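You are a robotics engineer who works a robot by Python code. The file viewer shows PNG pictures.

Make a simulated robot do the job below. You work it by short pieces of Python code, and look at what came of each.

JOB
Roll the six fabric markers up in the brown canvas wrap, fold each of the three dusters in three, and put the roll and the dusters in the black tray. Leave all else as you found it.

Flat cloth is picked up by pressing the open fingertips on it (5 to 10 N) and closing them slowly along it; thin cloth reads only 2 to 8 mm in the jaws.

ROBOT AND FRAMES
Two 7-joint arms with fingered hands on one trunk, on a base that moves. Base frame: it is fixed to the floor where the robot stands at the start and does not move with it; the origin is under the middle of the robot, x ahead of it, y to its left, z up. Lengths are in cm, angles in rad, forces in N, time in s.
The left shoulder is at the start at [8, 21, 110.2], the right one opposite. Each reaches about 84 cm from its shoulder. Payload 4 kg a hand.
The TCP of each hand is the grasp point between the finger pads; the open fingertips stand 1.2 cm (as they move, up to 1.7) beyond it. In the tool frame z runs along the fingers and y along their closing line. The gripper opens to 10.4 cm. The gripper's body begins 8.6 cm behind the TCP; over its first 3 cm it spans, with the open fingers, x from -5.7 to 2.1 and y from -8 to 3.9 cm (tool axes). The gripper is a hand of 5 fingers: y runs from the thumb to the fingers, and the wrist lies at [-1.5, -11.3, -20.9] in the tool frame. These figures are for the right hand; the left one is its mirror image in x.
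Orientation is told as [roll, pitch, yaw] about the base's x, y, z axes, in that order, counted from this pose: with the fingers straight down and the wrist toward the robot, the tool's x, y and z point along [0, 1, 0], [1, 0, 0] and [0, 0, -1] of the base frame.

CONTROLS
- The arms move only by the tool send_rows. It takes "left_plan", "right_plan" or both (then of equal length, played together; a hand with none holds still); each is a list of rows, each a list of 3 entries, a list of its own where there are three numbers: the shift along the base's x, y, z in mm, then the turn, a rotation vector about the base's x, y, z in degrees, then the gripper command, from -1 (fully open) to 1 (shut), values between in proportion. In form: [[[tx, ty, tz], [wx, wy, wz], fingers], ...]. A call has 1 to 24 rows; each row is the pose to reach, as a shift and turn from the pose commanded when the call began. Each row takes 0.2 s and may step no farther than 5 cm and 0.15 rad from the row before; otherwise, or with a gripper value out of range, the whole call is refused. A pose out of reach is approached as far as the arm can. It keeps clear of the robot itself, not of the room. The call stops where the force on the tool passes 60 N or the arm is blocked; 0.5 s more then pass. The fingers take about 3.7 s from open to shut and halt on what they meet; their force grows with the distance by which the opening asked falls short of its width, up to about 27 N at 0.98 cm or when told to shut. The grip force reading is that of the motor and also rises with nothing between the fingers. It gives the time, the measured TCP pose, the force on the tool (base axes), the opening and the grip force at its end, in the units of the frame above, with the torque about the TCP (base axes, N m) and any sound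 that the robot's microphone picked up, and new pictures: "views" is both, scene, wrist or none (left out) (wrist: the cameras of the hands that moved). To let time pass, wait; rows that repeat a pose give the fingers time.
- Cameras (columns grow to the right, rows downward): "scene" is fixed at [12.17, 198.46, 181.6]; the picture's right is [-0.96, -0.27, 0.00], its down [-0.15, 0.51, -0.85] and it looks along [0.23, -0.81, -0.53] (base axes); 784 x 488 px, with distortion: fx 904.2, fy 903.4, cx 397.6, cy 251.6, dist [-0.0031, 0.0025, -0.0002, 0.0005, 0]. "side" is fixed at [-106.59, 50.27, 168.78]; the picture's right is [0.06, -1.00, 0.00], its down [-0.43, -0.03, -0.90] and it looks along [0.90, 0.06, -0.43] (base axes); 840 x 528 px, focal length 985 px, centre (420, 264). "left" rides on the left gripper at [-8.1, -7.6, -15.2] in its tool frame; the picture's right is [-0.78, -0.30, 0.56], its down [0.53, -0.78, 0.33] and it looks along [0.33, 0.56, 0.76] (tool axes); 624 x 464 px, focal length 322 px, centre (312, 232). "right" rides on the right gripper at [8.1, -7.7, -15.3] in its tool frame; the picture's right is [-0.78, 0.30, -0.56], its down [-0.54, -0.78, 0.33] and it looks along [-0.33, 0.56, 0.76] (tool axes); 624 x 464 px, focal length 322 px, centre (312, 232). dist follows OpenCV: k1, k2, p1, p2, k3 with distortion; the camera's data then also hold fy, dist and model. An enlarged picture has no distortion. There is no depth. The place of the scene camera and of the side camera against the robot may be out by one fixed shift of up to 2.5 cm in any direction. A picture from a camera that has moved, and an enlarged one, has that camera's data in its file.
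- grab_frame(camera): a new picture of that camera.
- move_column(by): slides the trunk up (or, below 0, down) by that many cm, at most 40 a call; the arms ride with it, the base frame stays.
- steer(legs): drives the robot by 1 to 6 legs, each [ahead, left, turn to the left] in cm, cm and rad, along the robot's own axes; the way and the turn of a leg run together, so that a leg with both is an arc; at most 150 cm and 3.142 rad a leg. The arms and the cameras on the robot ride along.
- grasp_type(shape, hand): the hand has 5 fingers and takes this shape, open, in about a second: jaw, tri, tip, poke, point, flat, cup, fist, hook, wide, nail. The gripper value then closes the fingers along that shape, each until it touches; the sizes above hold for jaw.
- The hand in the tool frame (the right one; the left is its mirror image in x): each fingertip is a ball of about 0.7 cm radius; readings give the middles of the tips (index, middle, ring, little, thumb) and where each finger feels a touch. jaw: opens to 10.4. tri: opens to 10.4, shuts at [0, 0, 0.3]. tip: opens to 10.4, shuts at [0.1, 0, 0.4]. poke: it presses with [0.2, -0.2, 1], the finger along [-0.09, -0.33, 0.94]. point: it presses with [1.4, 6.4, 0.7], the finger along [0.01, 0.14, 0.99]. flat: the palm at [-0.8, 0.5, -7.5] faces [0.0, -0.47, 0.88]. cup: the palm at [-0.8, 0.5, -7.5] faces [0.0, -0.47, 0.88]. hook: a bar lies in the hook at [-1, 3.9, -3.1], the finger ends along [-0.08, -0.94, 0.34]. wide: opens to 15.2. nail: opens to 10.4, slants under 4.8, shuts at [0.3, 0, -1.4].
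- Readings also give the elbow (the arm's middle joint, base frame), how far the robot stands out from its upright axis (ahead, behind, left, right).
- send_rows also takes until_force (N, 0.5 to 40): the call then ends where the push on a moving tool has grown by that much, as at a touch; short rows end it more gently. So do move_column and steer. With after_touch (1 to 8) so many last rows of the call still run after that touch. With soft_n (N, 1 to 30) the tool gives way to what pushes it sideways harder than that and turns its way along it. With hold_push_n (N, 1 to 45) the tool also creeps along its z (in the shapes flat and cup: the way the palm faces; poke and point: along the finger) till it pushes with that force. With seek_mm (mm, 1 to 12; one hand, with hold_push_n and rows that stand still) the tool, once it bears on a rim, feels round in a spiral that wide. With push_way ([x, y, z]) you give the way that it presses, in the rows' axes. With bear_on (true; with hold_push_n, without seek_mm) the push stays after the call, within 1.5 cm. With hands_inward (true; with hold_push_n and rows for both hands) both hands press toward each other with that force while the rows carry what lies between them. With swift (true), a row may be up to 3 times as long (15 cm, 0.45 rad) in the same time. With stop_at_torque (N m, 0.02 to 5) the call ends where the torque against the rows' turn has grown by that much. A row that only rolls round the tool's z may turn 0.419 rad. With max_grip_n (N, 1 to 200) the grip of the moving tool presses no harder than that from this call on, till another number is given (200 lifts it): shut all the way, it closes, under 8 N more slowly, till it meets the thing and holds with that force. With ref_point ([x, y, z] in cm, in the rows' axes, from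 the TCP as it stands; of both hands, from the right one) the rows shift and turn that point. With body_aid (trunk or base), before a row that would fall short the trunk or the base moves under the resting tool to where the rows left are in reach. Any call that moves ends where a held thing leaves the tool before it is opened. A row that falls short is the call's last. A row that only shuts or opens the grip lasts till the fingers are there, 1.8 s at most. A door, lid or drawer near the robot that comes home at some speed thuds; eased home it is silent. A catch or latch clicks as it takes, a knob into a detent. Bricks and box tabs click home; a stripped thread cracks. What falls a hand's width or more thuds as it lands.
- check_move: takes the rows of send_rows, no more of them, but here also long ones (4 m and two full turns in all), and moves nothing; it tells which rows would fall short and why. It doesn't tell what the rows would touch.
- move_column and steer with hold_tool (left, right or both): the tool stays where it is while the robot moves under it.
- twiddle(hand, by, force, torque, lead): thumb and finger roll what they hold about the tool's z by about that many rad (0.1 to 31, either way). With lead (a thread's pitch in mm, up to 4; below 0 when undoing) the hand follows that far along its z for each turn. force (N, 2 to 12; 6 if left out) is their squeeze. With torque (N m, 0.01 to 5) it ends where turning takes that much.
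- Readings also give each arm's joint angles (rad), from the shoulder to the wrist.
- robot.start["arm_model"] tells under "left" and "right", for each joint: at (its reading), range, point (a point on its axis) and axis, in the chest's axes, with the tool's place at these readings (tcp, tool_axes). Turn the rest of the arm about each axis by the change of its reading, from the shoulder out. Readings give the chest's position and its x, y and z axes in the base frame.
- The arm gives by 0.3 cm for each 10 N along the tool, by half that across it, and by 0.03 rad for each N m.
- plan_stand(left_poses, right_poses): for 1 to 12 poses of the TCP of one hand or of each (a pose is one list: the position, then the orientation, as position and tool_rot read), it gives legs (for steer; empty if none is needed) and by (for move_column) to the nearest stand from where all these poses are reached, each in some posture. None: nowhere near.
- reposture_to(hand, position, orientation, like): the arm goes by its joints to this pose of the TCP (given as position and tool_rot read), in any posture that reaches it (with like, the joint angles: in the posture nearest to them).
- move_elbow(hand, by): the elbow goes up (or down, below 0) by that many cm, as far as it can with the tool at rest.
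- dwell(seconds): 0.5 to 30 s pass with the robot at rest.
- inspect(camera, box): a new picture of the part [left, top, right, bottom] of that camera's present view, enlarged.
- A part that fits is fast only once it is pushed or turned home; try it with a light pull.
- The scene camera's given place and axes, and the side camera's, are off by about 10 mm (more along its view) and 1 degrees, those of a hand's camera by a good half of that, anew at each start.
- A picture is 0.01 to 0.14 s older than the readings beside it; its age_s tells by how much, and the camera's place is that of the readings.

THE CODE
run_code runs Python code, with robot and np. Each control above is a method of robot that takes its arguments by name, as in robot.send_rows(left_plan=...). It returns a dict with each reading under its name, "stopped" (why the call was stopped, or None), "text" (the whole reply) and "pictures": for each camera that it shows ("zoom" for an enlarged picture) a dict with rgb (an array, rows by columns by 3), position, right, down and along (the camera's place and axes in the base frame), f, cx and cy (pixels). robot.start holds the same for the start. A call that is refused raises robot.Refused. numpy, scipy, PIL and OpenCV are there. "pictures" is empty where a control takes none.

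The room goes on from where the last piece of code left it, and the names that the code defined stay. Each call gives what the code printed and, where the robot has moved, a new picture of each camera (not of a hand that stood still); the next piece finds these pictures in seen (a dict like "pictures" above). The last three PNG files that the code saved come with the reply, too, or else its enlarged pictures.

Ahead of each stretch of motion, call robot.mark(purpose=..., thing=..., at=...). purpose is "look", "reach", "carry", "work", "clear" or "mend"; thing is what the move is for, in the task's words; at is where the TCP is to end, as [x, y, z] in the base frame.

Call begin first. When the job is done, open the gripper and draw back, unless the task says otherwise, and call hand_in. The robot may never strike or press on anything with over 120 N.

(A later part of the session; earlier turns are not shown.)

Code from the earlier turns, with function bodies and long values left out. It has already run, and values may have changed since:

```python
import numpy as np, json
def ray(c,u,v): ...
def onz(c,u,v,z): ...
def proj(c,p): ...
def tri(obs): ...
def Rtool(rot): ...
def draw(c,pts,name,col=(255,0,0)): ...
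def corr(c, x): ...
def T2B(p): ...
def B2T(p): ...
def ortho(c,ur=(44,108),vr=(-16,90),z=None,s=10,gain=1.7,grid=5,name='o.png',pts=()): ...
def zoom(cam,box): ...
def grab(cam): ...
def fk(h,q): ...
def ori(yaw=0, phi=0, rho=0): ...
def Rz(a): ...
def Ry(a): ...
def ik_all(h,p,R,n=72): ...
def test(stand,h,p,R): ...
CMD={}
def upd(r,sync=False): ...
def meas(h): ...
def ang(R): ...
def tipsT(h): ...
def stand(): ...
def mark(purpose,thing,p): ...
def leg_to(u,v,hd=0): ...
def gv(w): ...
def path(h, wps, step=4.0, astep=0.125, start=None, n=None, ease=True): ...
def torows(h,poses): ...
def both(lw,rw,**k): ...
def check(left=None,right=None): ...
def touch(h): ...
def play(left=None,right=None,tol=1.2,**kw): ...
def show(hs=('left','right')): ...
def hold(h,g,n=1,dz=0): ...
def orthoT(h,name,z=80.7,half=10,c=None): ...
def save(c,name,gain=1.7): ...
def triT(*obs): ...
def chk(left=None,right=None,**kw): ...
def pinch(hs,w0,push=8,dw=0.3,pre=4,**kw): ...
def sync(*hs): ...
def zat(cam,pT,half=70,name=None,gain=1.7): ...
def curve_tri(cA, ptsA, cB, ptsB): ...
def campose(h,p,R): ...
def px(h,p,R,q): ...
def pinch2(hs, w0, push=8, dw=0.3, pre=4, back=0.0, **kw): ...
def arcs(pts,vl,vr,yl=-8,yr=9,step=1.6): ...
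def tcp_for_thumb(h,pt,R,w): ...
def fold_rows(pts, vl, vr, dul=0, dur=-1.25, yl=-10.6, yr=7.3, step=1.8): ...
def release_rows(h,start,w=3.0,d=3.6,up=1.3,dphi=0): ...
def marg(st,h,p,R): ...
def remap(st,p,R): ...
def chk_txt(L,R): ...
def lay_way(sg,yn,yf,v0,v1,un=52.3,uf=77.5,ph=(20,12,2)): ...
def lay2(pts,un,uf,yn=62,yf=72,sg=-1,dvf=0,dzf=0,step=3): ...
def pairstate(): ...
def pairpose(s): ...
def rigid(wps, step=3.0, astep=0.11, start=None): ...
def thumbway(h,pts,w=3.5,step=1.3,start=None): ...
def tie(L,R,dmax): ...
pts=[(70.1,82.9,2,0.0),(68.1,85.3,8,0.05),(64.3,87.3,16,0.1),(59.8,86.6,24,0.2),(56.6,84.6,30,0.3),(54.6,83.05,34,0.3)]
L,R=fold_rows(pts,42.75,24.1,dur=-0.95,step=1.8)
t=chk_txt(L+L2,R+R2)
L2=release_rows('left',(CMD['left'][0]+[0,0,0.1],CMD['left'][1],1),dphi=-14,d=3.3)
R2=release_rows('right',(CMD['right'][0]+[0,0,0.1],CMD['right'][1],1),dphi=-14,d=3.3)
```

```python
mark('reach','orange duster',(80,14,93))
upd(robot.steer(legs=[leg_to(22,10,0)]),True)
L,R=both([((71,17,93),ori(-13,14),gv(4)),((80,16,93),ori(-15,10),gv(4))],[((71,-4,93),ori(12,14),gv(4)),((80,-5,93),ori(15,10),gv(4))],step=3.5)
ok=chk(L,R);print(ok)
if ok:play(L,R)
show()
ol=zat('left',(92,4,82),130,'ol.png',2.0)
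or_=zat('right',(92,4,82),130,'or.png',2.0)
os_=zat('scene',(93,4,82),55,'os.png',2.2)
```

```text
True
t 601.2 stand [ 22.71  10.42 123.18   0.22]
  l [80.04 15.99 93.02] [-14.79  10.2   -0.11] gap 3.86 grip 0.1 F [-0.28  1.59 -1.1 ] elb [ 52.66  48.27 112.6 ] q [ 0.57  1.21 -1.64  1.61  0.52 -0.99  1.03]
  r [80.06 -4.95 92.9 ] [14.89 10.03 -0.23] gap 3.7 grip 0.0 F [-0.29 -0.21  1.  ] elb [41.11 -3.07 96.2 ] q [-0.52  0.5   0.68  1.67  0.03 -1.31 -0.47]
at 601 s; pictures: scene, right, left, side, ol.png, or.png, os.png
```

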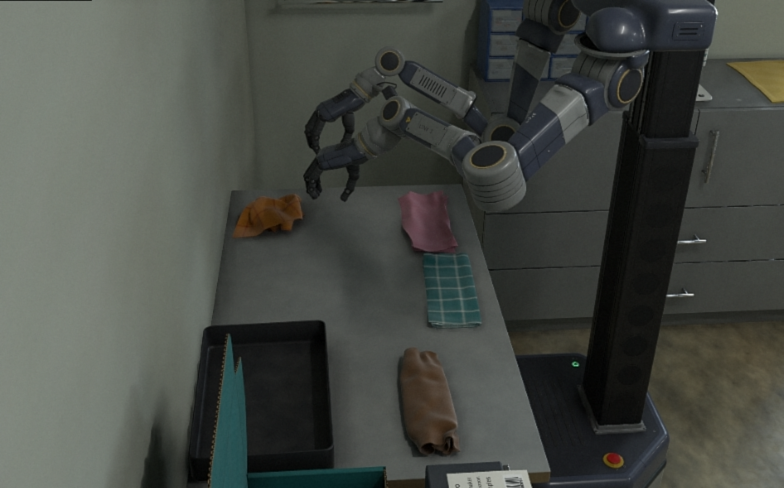

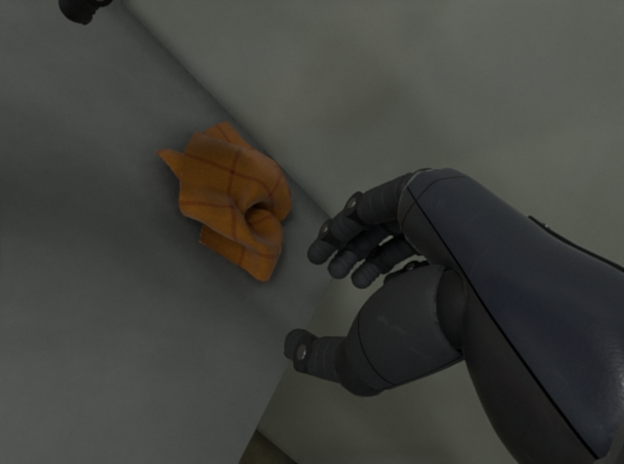

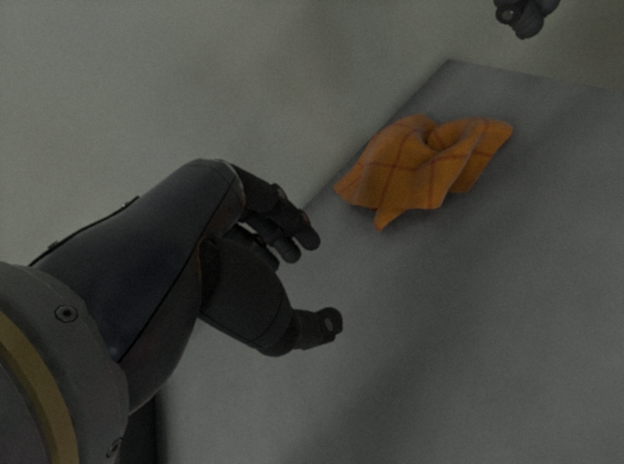

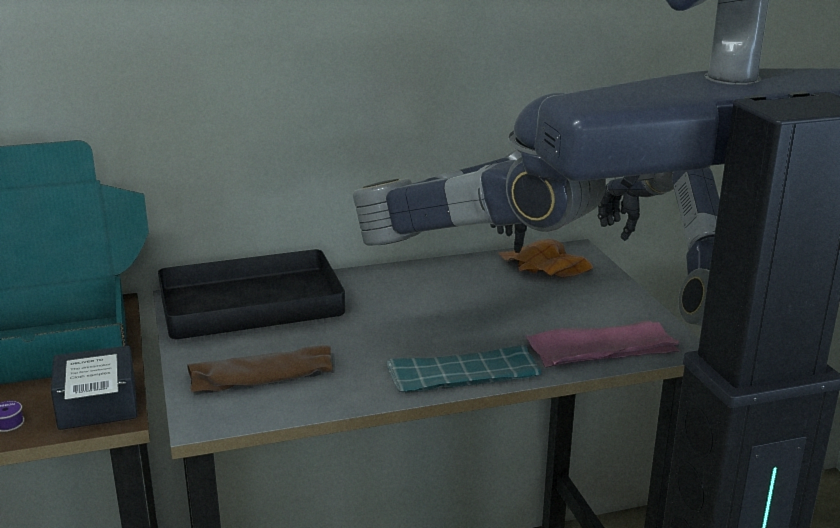

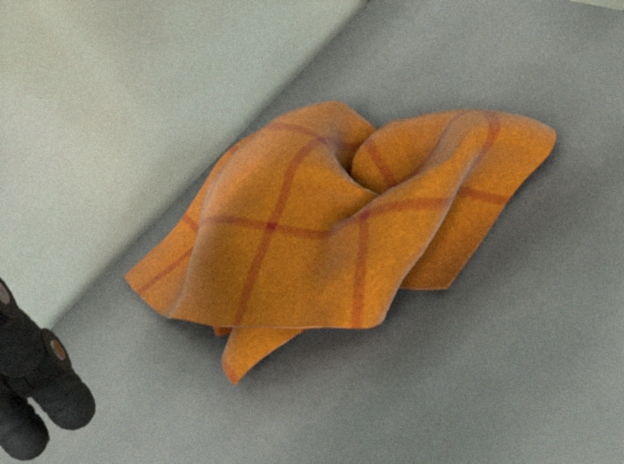

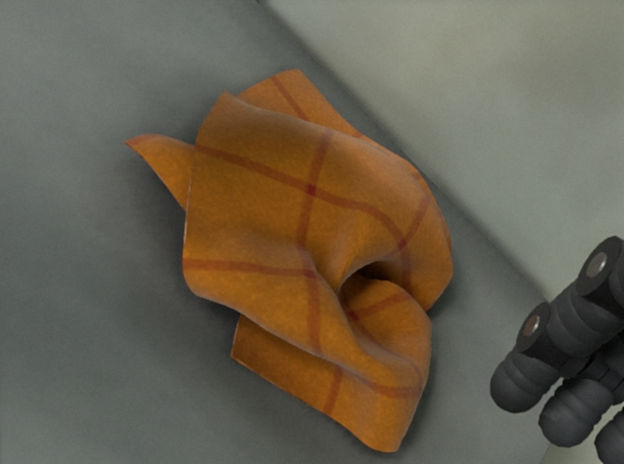

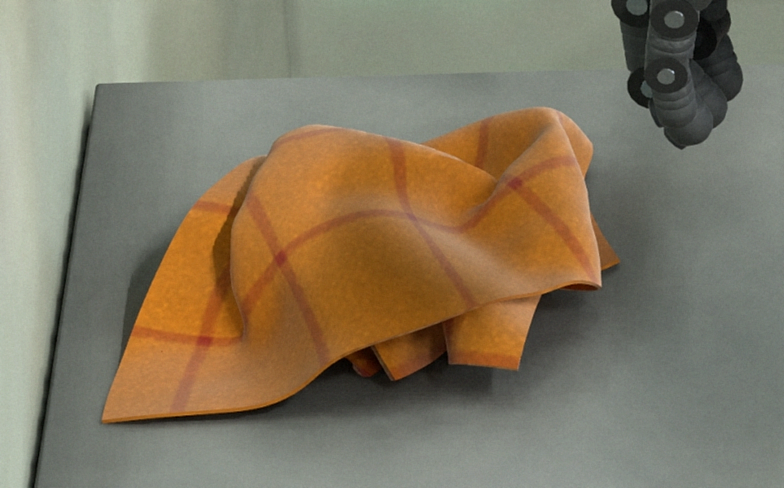

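```python
print('C',triT((ol,235,385),(or_,124,143),(os_,518,370)))
print('B',triT((ol,448,289),(or_,232,356),(os_,620,263)))
print('A',triT((ol,125,277),(or_,297,68),(os_,103,422)))
print('x1',triT((ol,271,227),(or_,311,189),(os_,410,216)))
print('x2',triT((ol,364,212),(or_,312,272),(os_,515,183)))
print('e3',triT((ol,238,325),(or_,196,148),(os_,472,305)))
print('e4',triT((ol,358,326),(or_,184,266),(os_,594,281)))
print('x0',triT((ol,203,220),(or_,328,132),(os_,280,258)))
print('B first',triT((ol,505,201),(or_,329,414)))
zb=zat('left',(90,7,82),55,'b.png',2.2)
zc=zat('right',(90,7,82),50,'c.png',2.2)
za=zat('scene',(91,7,82),28,'a.png',2.4)
```

```text
C (array([89.04, 11.12, 81.55]), [0.12, 0.19, 0.07])
B (array([86.08,  2.54, 80.36]), [0.05, 0.08, 0.04])
A (array([101.56,  11.27,  80.21]), [0.09, 0.26, 0.17])
x1 (array([92.32,  5.21, 83.67]), [0.08, 0.21, 0.14])
x2 (array([89.24,  2.67, 83.45]), [0.14, 0.14, 0.02])
e3 (array([90.38,  9.21, 82.74]), [0.09, 0.2, 0.12])
e4 (array([86.75,  6.02, 81.66]), [0.09, 0.19, 0.11])
x0 (array([96.25,  6.8 , 83.26]), [0.24, 0.35, 0.12])
B first (array([87.26, -1.63, 80.3 ]), [0.11, 0.11])
at 601 s; pictures: b.png, c.png, a.png
```

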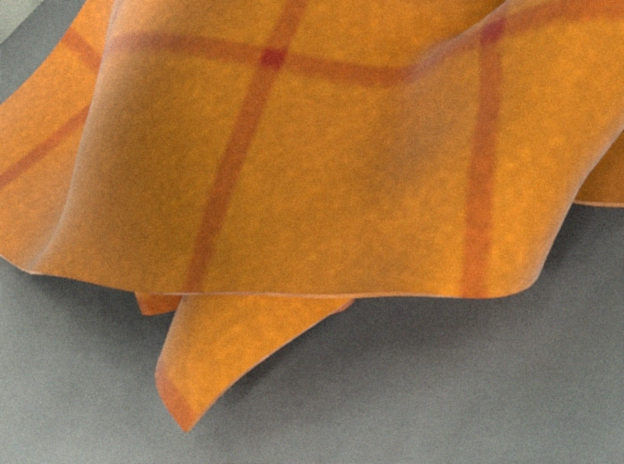

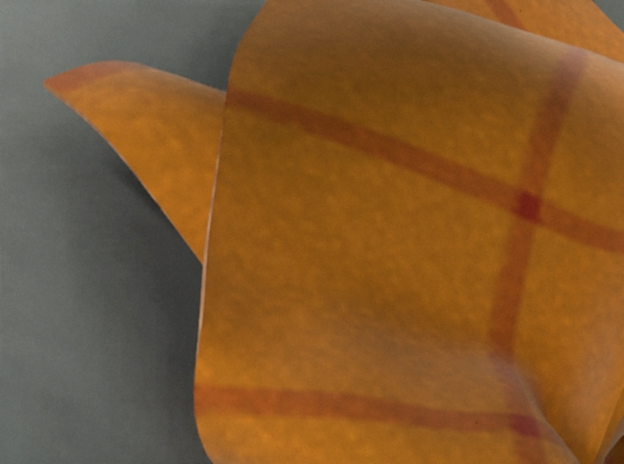

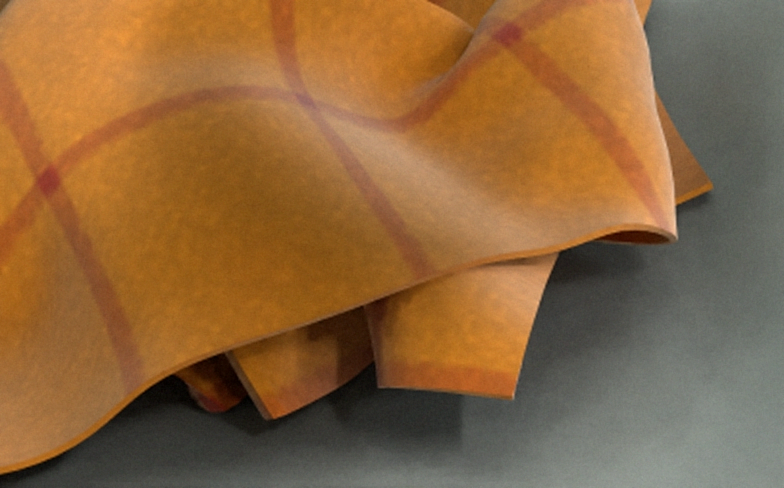

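```python
print('tip',triT((zb,188,432),(zc,42,84),(za,514,400)))
curve_tri(za,[(378,388),(450,394)],zb,[(188,432),(165,402),(156,368),(165,340)])
curve_tri(za,[(378,388),(450,394)],zc,[(42,84),(85,66),(120,62),(170,75)])
print('near edge')
curve_tri(zb,[(230,385),(290,342),(345,308)],za,[(514,400),(527,330),(557,257)])
curve_tri(zc,[(110,145),(160,205),(200,260)],zb,[(188,432),(230,385),(290,342),(345,308)])
print('top edge')
curve_tri(za,[(230,352),(320,318),(425,280),(520,256)],zb,[(30,272),(110,287),(195,294),(330,295),(475,298)])
curve_tri(za,[(130,398),(230,352),(320,318)],zc,[(268,0),(238,45),(226,95),(215,200)])
print('D?',triT((za,273,419),(zb,145,315)))
st=tuple(stand())
for h,y,f in [('left',40,20),('left',30,25),('left',30,40),('left',15,35),('left',-45,45),('right',40,25),('right',-30,40)]:print(h,y,f,test(st,h,(90,10.2,82.2),ori(y,f)))
```

```text
tip (array([89.03, 11.12, 81.55]), [0.11, 0.17, 0.06])
(378, 388) [91.2  10.36 81.45] 0.0 [162. 349.]
(450, 394) [90.06 11.01 81.67] 0.0 [164. 398.]
(378, 388) [91.07 10.42 81.36] 0.17 [170.  75.]
(450, 394) [90.07 10.87 81.59] 0.0 [116.  62.]
near edge
(230, 385) [88.92 10.01 81.97] 0.0 [525. 343.]
(290, 342) [88.77  8.73 81.85] 0.0 [536. 309.]
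(345, 308) [88.66  7.62 81.61] 0.0 [545. 286.]
(110, 145) [86.54  8.73 84.4 ] 0.0 [303. 334.]
(160, 205) [87.13  8.06 83.49] 0.0 [335. 314.]
(200, 260) [88.35  7.66 81.85] 0.08 [344. 308.]
top edge
(230, 352) [93.42 10.66 82.36] 0.0 [ 70. 279.]
(320, 318) [92.04 10.14 82.61] 0.0 [118. 288.]
(425, 280) [90.43  9.3  82.75] 0.0 [193. 294.]
(520, 256) [89.    8.13 82.46] 0.0 [293. 295.]
(130, 398) [94.54 10.85 81.2 ] 0.64 [268.   0.]
(230, 352) [93.23 10.5  82.04] 0.29 [268.   0.]
(320, 318) [92.04 10.19 82.64] 0.0 [263.   7.]
D? (array([92.86, 10.09, 80.76]), [0.03, 0.03])
left 40 20 D60 NO
left 30 25 D58 m0.67 sw-10 ez103
left 30 40 D60 m0.39 sw-20 ez104
left 15 35 D55 m0.95 sw9 ez98
left -45 45 D56 m0.86 sw-70 ez103
right 40 25 D53 m1.08 sw-70 ez106
right -30 40 D59 m0.42 sw-120 ez109
at 601 s; pictures: none, as the robot has not moved
```

```python
sync()
mark('reach','orange duster',(89.7,9.8,82.0))
Q=ori(15,18)
L,R=both([((86.5,15.5,87),ori(6,16),gv(2.9)),((88.7,13.8,82.6),Q,gv(2.8)),((89.2,12,82.0),Q,gv(2.8)),((89.7,9.9,82.0),Q,gv(2.8))],[((78,-13,93),ori(22,12),gv(4))],step=1.8)
R=path('right',[((78,-13,93),ori(22,12),gv(4))],step=2.2);R+=[R[-1]]*(len(L)-len(R))
t=chk_txt(L,R);print(len(L),t)
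if t.startswith('every'):play(L,R)
show();print(tipsT('left'))
zb=zat('left',(90,10,82),75,'b.png',2.4)
zc=zat('right',(90,9,82),50,'c.png',2.2)
za=zat('scene',(90,9,82),28,'a.png',2.4)
```

```text
12 every row is in reach
t 604.7 stand [ 22.71  10.43 123.08   0.22]
  l [89.67  9.85 81.95] [14.72 17.82  0.29] gap 3.06 grip 0.1 F [-0.    1.17 -1.  ] elb [ 56.06  30.34 107.7 ] q [-0.12  1.04 -1.49  0.73  0.1  -1.05  1.63]
  r [ 77.97 -13.05  93.02] [22.   11.92  0.4 ] gap 3.7 grip 0.1 F [1.63 0.69 1.2 ] elb [42.46 -5.8  96.  ] q [-0.28  0.5   0.74  1.69  0.3  -1.48 -0.81]
[[91.86  9.81 82.11]
 [91.47 11.53 82.15]
 [90.97 13.08 82.61]
 [90.51 14.43 83.8 ]
 [87.63  9.3  80.99]]
at 605 s; pictures: scene, right, left, side, b.png, c.png, a.png
```

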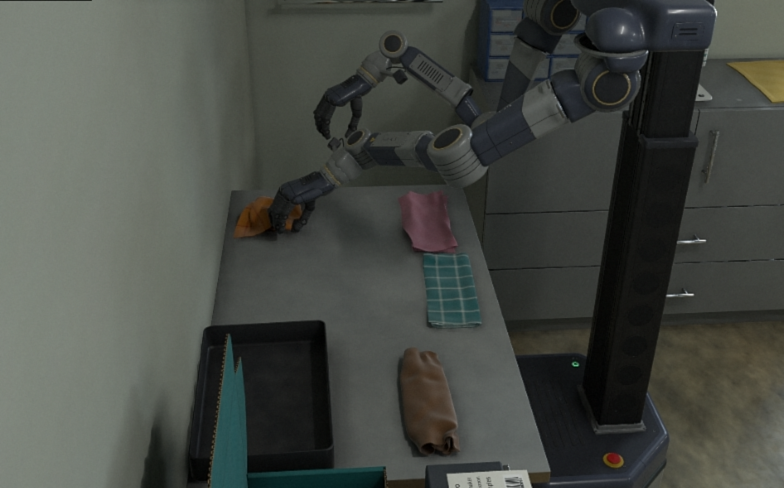

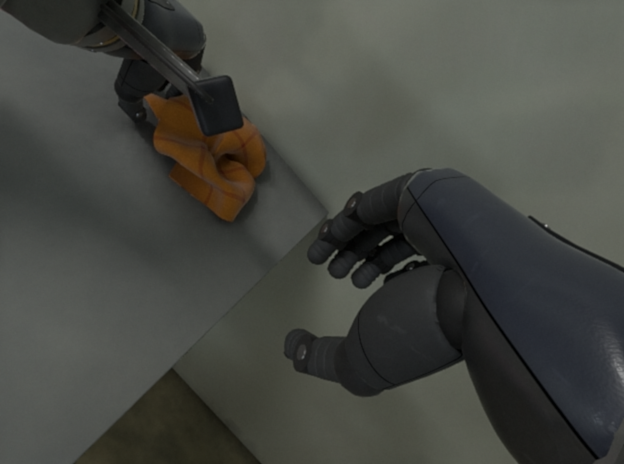

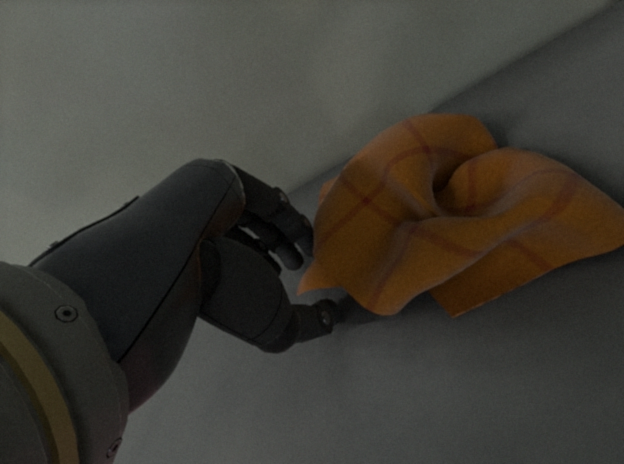

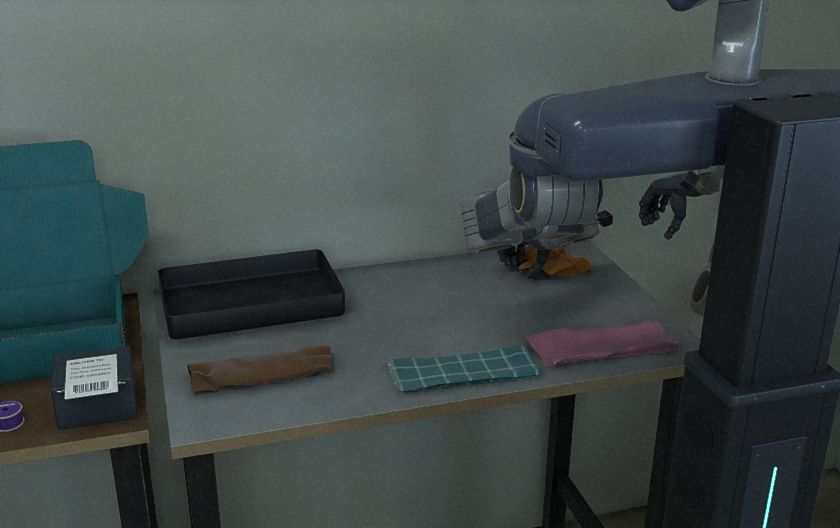

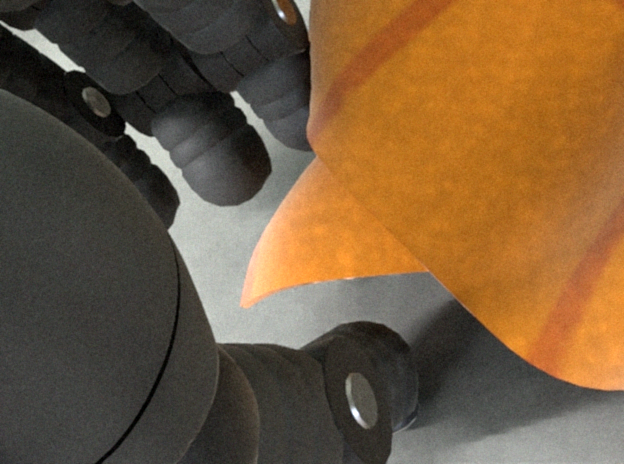

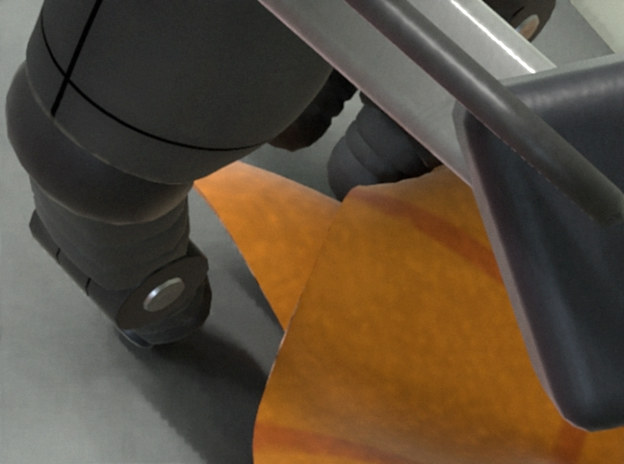

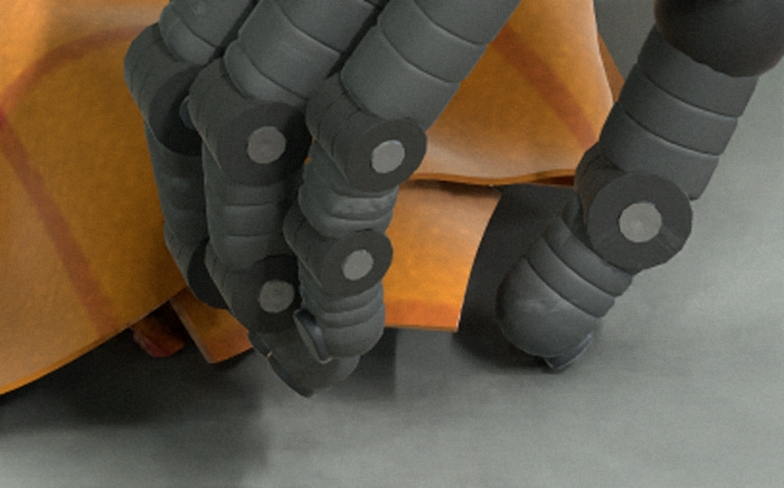

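```python
sync('left');p,Rr=CMD['left']
rows=[(p+np.array([0.15,0.05,0.1])*k/9,Rr,gv(2.8*(1-k/9))) for k in range(1,10)];rows+=[(rows[-1][0],Rr,1)]
play(rows,max_grip_n=14);show(['left'])
zb=zat('left',(90,10,82),75,'b.png',2.4)
zc=zat('right',(90,9,82),50,'c.png',2.2)
za=zat('scene',(90,9,82),28,'a.png',2.4)
```

```text
t 608.4 stand [ 22.71  10.43 123.08   0.22]
  l [89.8   9.93 82.08] [14.72 17.82  0.29] gap 0.48 grip 14.1 F [-0.06  1.3  -1.5 ] elb [ 56.1   30.43 107.8 ] q [-0.11  1.04 -1.49  0.73  0.1  -1.05  1.62]
at 608 s; pictures: scene, left, side, b.png, c.png, a.png
```

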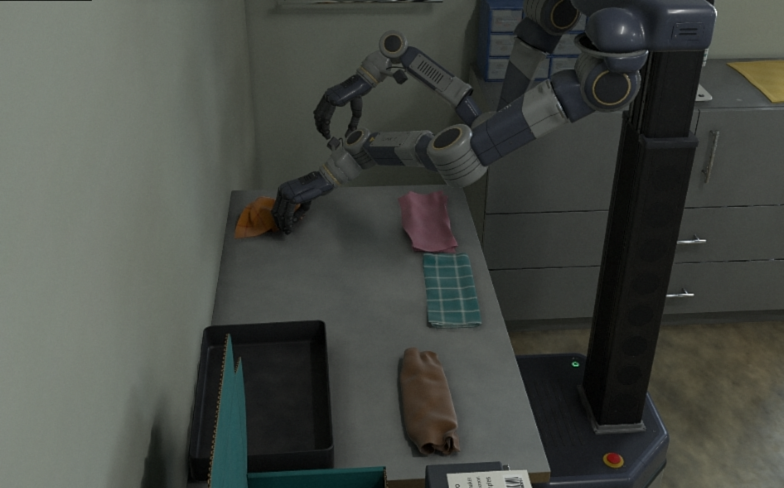

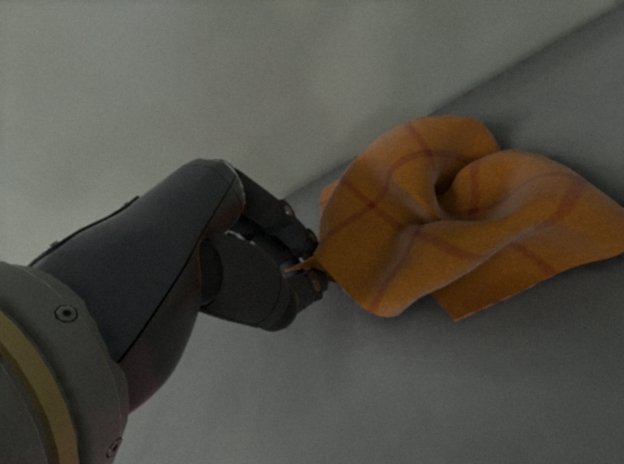

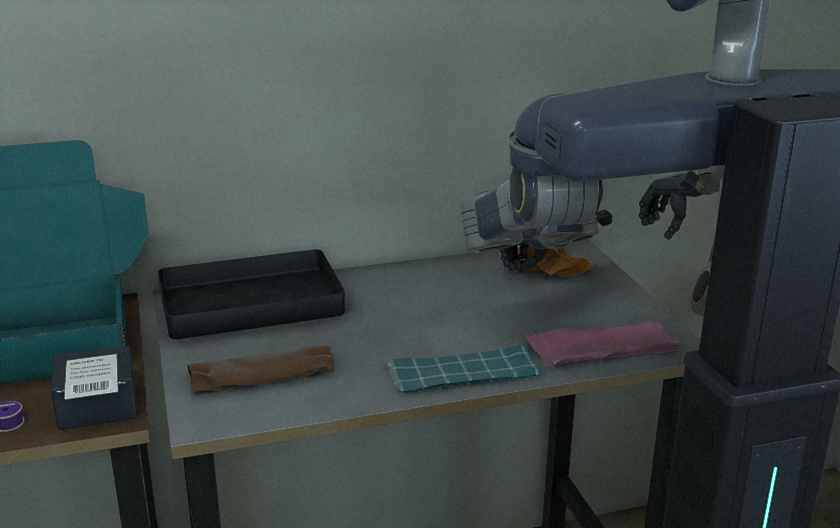

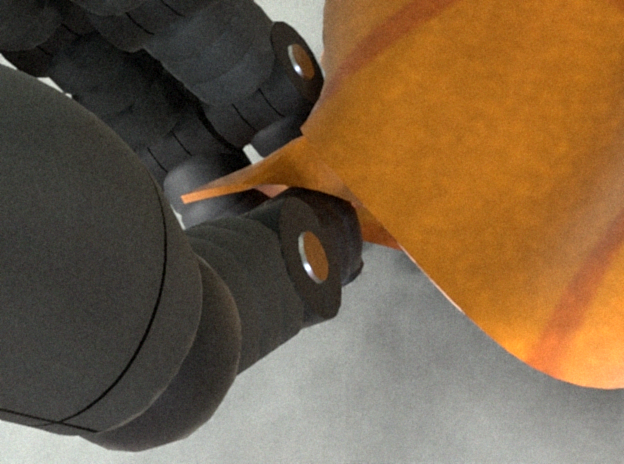

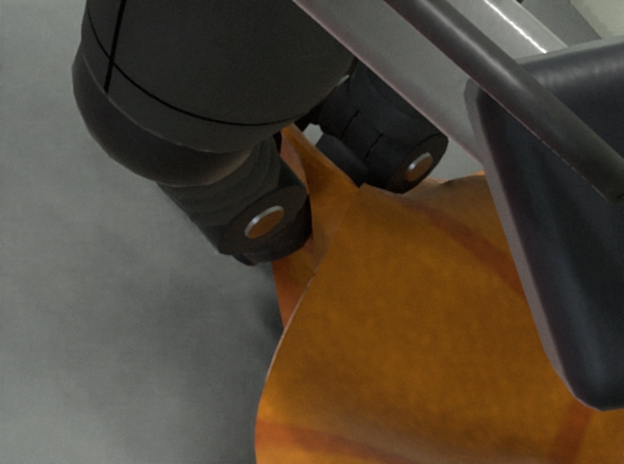

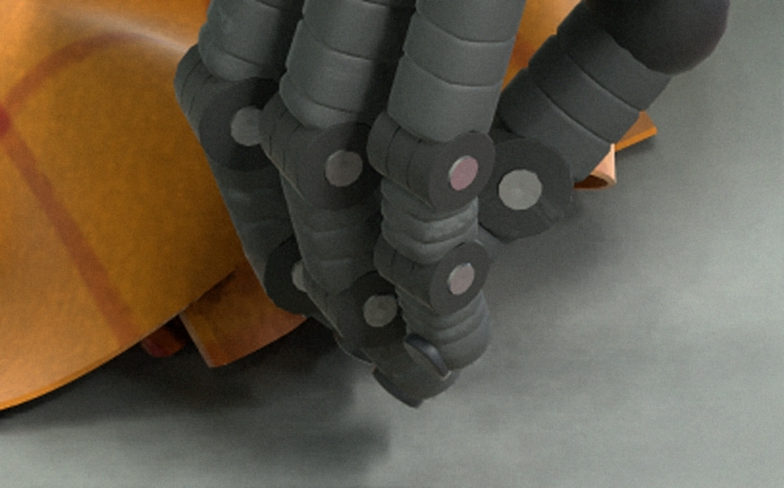

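```python
sync()
mark('work','orange duster',(82,18,108))
L=path('left',[((88,13.5,84),ori(12,18),None),((85,17.5,92),ori(5,18),None),((82,18,108),ori(-5,22),None)],step=2.4)
if chk(L):play(L)
show()
za=zat('scene',(85,13,92),110,'a.png',2.2)
zd=zat('side',(85,13,92),95,'d.png',2.2)
save(grab('right'),'c.png',2.2)
```

```text
t 612.2 stand [ 22.71  10.43 123.14   0.22]
  l [ 82.    17.99 107.99] [-4.99 21.72 -0.29] gap 0.23 grip 14.0 F [ 0.4   0.81 -1.1 ] elb [ 53.85  48.9  117.  ] q [ 0.57  1.38 -1.4   1.77  0.5  -1.27  1.13]
  r [ 77.98 -13.    93.08] [22.   11.92  0.29] gap 3.7 grip 0.1 F [ 0.91 -0.12  0.3 ] elb [42.46 -5.79 96.1 ] q [-0.28  0.5   0.74  1.68  0.3  -1.48 -0.81]
at 613 s; pictures: scene, left, side, a.png, d.png, c.png
```

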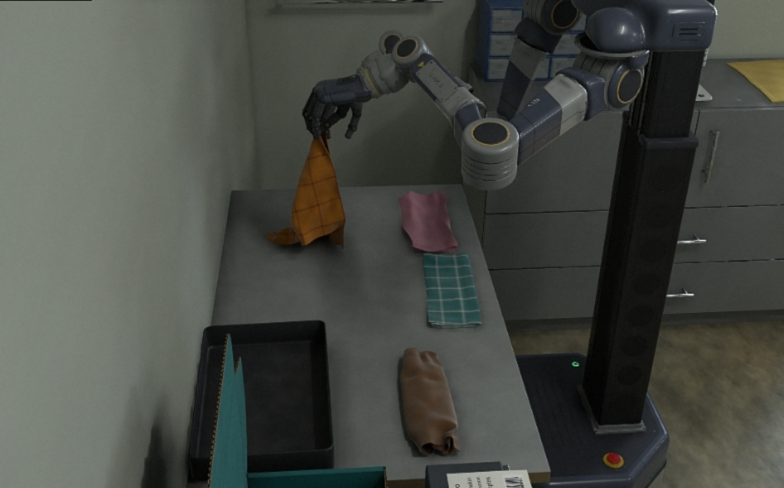

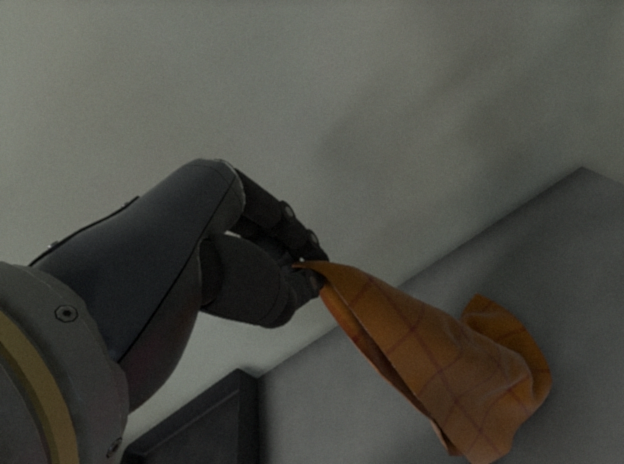

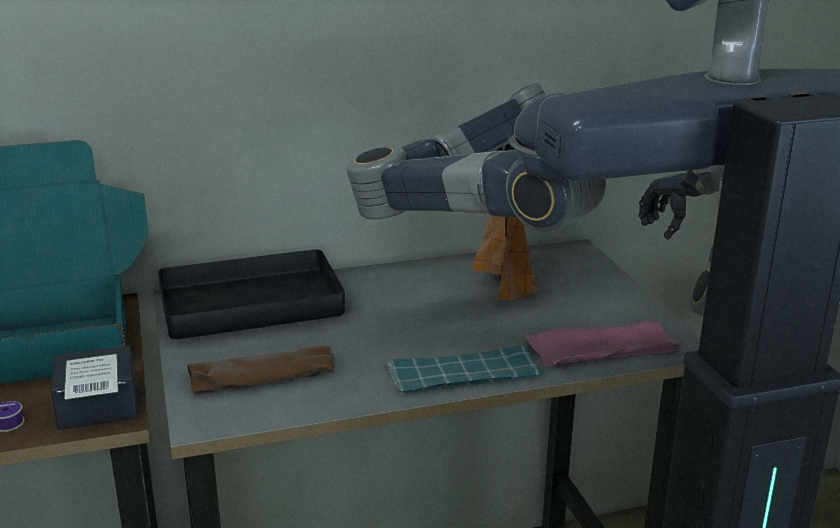

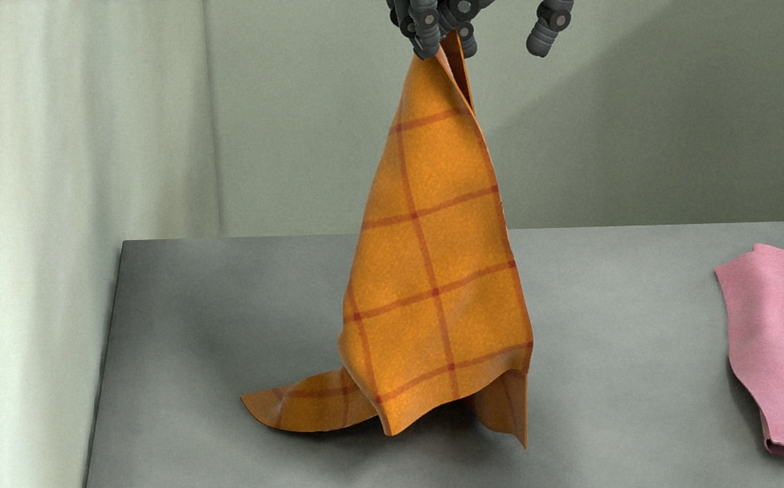

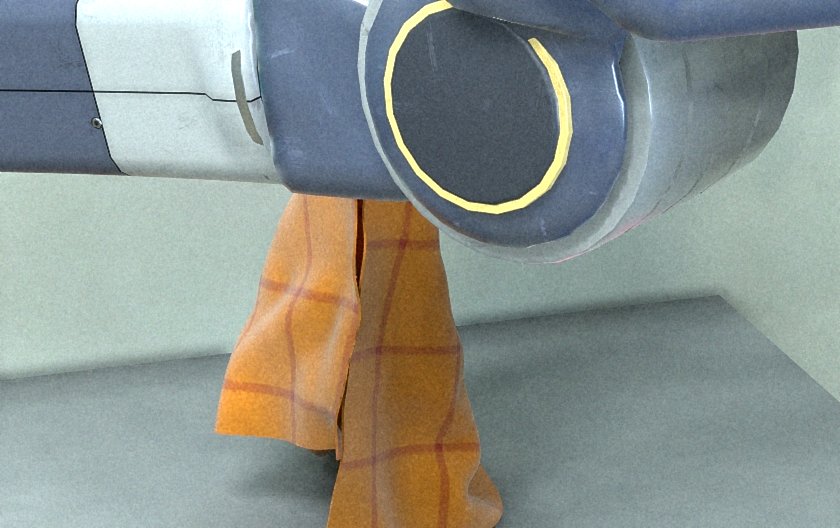

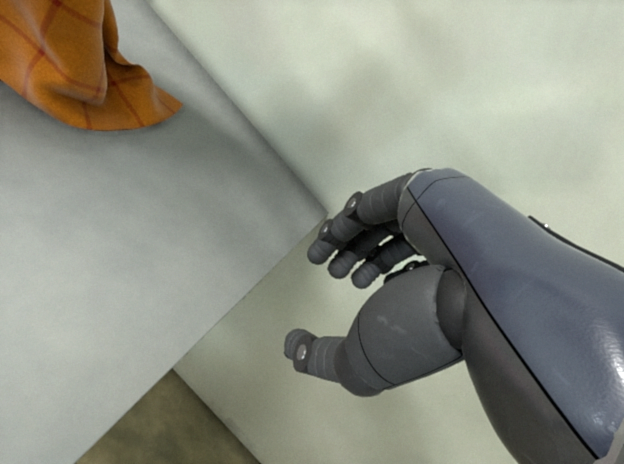

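```python
sync()
mark('reach','orange duster',(71,14,88))
L,R=both([((82,18,111.3),ori(-5,24),None)],[((71,0,92),ori(26,12,-12),gv(4)),((70.5,14,88.5),ori(32,12,-28),gv(4.2))],step=3)
t=chk_txt(L,R);print(len(L),t)
if t.startswith('every'):play(L,R)
robot.dwell(seconds=1.0) if False else None
show()
za=zat('scene',(80,17,87),60,'a.png',2.2)
zd=zat('side',(80,17,87),55,'d.png',2.2)
zc=zat('right',(79,17,86),170,'c.png',2.4)
```

```text
11 every row is in reach
t 615.9 stand [ 22.71  10.43 123.18   0.22]
  l [ 81.96  18.07 111.3 ] [-5.16 24.01  0.17] gap 0.23 grip 14.3 F [-0.52  0.61 -2.4 ] elb [ 54.22  48.76 118.3 ] q [ 0.56  1.42 -1.34  1.79  0.52 -1.31  1.11]
  r [70.47 13.96 88.45] [ 32.02  11.92 -27.79] gap 3.98 grip 0.1 F [-1.   -2.19  0.7 ] elb [32.47 -5.79 93.6 ] q [-1.04  0.24  0.28  1.66 -0.67 -1.11  0.12]
at 616 s; pictures: scene, right, left, side, a.png, d.png, c.png
```

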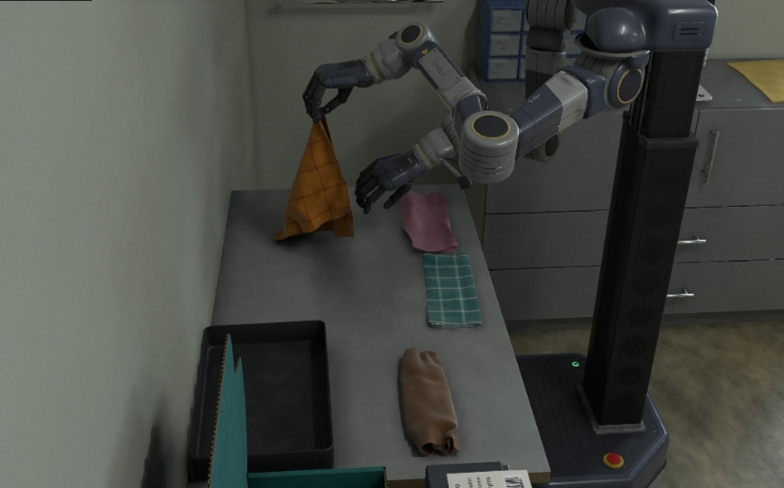

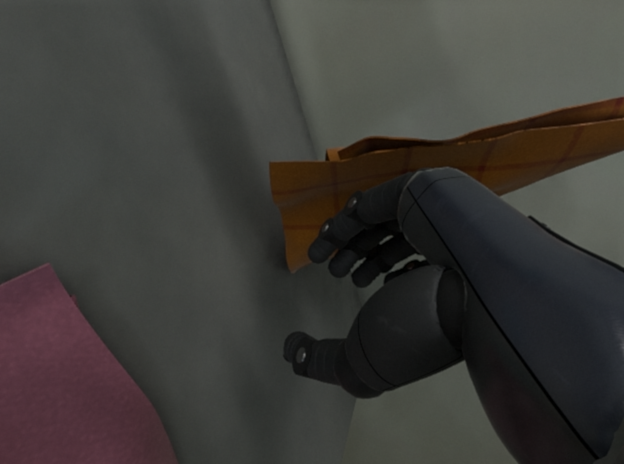

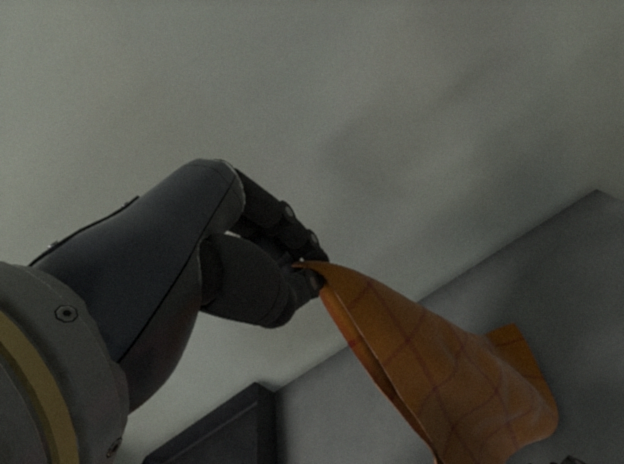

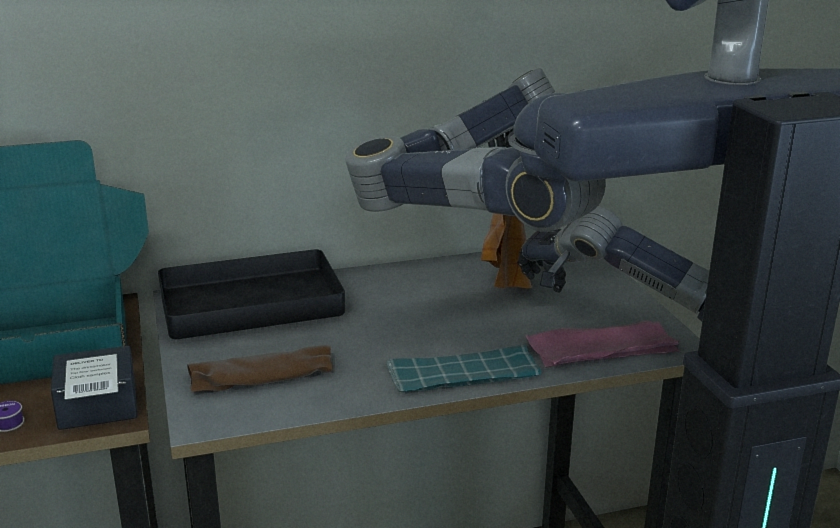

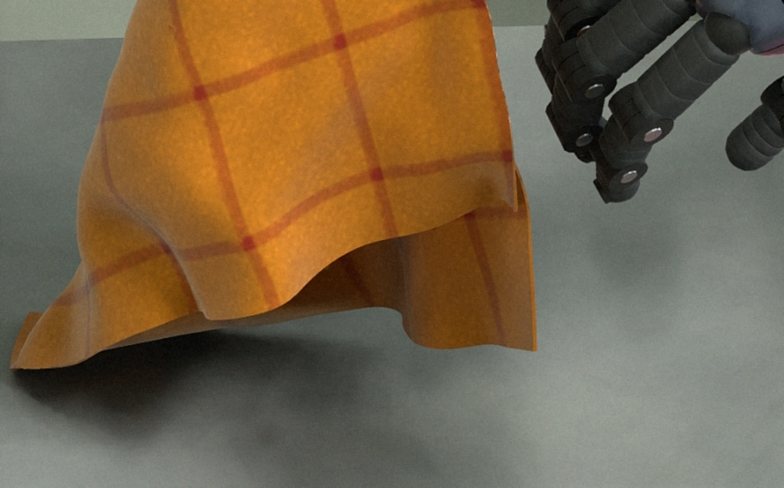

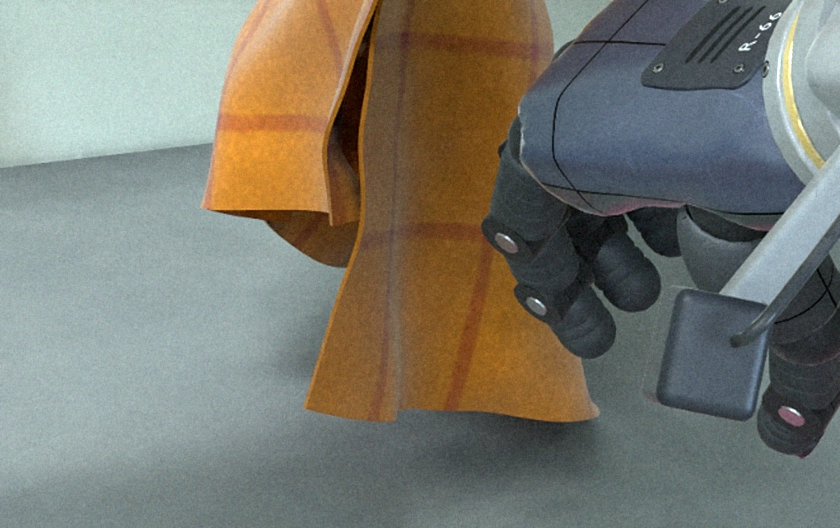

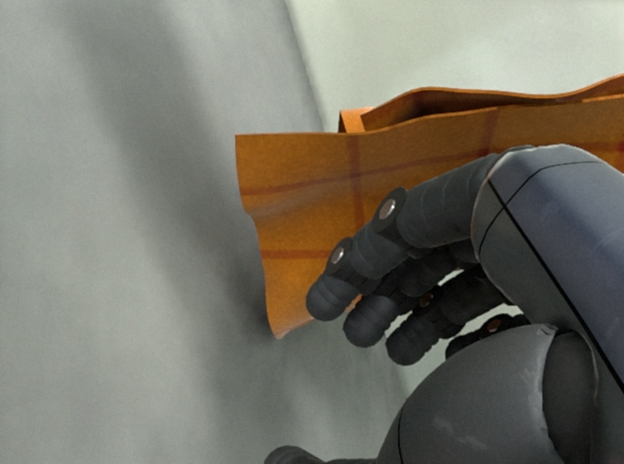

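```python
B_=triT((za,536,350),(zd,305,407),(zc,236,135));print('B',B_)
s1=triT((za,505,346),(zd,376,419),(zc,243,192));print('bottom stripe',s1)
e1=triT((za,526,207),(zd,358,243),(zc,353,133));print('edge stripe',e1)
print('bottom 2',triT((zd,453,411),(zc,263,254)))
print('D',triT((za,516,211),(zd,332,226),(zc,340,112)))
up=e1[0]-B_[0];up/=np.linalg.norm(up);ac=s1[0]-B_[0];ac/=np.linalg.norm(ac);print(up,ac,np.cross(up,ac))
```

```text
B (array([75.71, 21.78, 85.8 ]), [0.09, 0.03, 0.11])
bottom stripe (array([76.63, 19.6 , 84.75]), [0.04, 0.07, 0.09])
edge stripe (array([75.87, 20.51, 90.12]), [0.22, 0.04, 0.18])
bottom 2 (array([78.42, 16.71, 83.72]), [0.02, 0.02])
D (array([76.17, 21.17, 90.21]), [0.35, 0.26, 0.61])
[ 0.04 -0.28  0.96] [ 0.35 -0.84 -0.41] [0.92 0.35 0.07]
at 616 s; pictures: none, as the robot has not moved
```

```python
sync()
Q=ori(22,2,-42)
P=B_[0]+1.4*up+1.4*ac-Q[:,2]*0.3;print(P)
mark('reach','orange duster',P)
R=path('right',[((70.5,22,88),ori(26,6,-38),gv(4)),((74.2,25.3,87.3),Q,gv(3.6)),(P+[-0.7,2.2,0.1],Q,gv(3.4)),(P,Q,gv(3.2))],step=2.0)
t=chk_txt(hold('left',1,len(R)),R);print(len(R),t)
if t.startswith('every'):play(None,R)
show(['right']);print(tipsT('right'))
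za=zat('scene',(77,21,87),40,'a.png',2.2)
zd=zat('side',(77,21,87),40,'d.png',2.2)
zc=zat('right',(76,20.5,86.5),100,'c.png',2.4)
```

```text
[76.17 20.39 86.8 ]
11 every row is in reach
t 618.8 stand [ 22.71  10.43 123.16   0.22]
  r [76.19 20.37 86.84] [ 22.28   2.01 -42.  ] gap 3.1 grip 0.1 F [ 0.37  0.72 -0.5 ] elb [39.78  5.6  99.7 ] q [-1.02  0.74  0.23  0.89 -1.06 -1.26  0.34]
[[78.23 21.41 86.19]
 [78.72 20.28 87.33]
 [79.16 19.34 88.73]
 [79.31 19.04 90.68]
 [74.   19.3  86.49]]
at 619 s; pictures: scene, right, side, a.png, d.png, c.png
```

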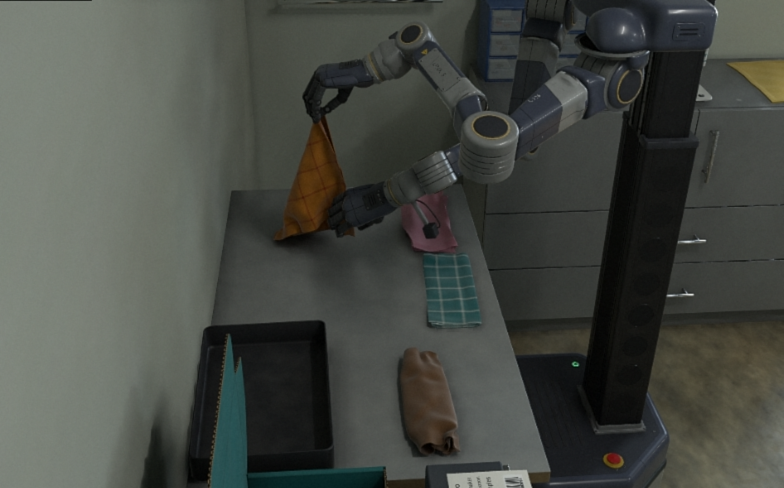

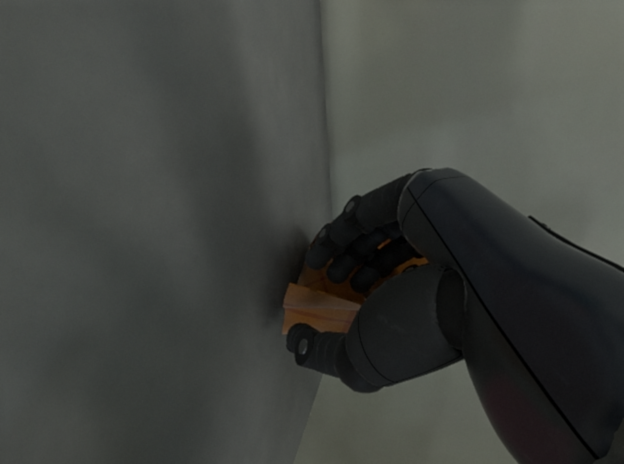

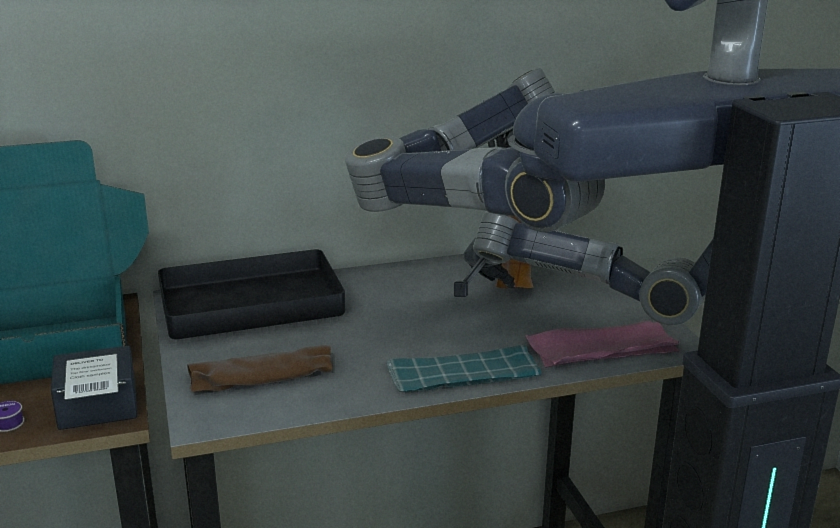

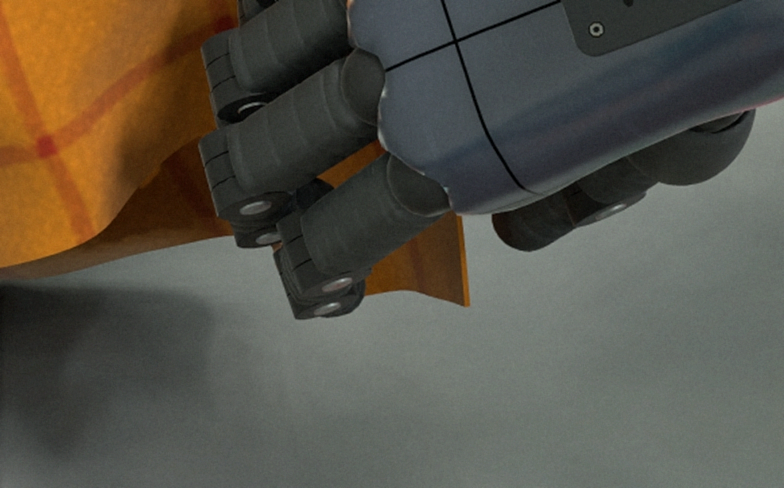

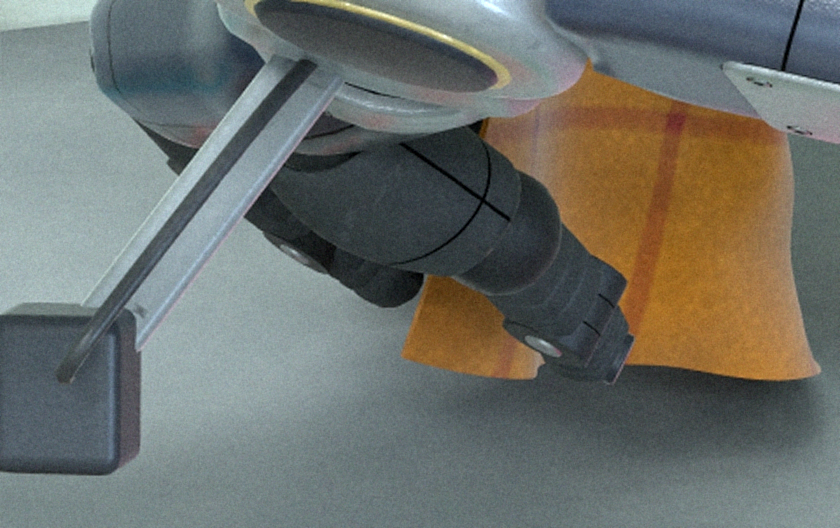

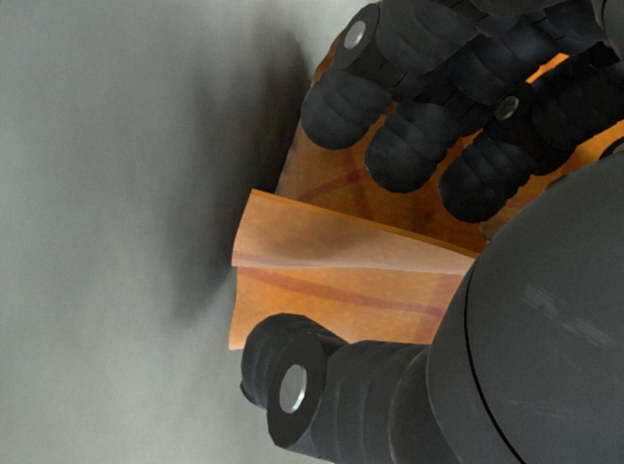

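```python
B2=triT((za,469,306),(zd,402,356),(zc,252,190));print(B2)
sync('right');p,Rr=CMD['right']
d=np.clip(B2[0]-B_[0],-1,1)*0.9+(P-p);print(d)
rows=[(p+d*min(1,k/3),Rr,gv(3.2*(1-k/8))) for k in range(1,9)];rows+=[(rows[-1][0],Rr,1)]
play(None,rows,max_grip_n=14);show(['right'])
za=zat('scene',(77,21,87),40,'a.png',2.2)
zd=zat('side',(77,21,87),40,'d.png',2.2)
zc=zat('right',(76,20.5,86.5),100,'c.png',2.4)
```

```text
(array([75.52, 21.86, 85.92]), [0.11, 0.16, 0.22])
[-0.19  0.09  0.07]
  > ['left_mean force: [-0.61, 0.48, -1.16]', 'right_mean force: [1.68, -0.09, -0.09]']
t 622.8 stand [ 22.71  10.43 123.16   0.22]
  r [75.99 20.5  86.9 ] [ 22.28   2.12 -42.  ] gap 0.67 grip 13.8 F [ 1.47 -0.64 -0.1 ] elb [39.68  5.64 99.7 ] q [-1.02  0.74  0.23  0.89 -1.06 -1.27  0.34]
at 623 s; pictures: scene, right, side, a.png, d.png, c.png
```

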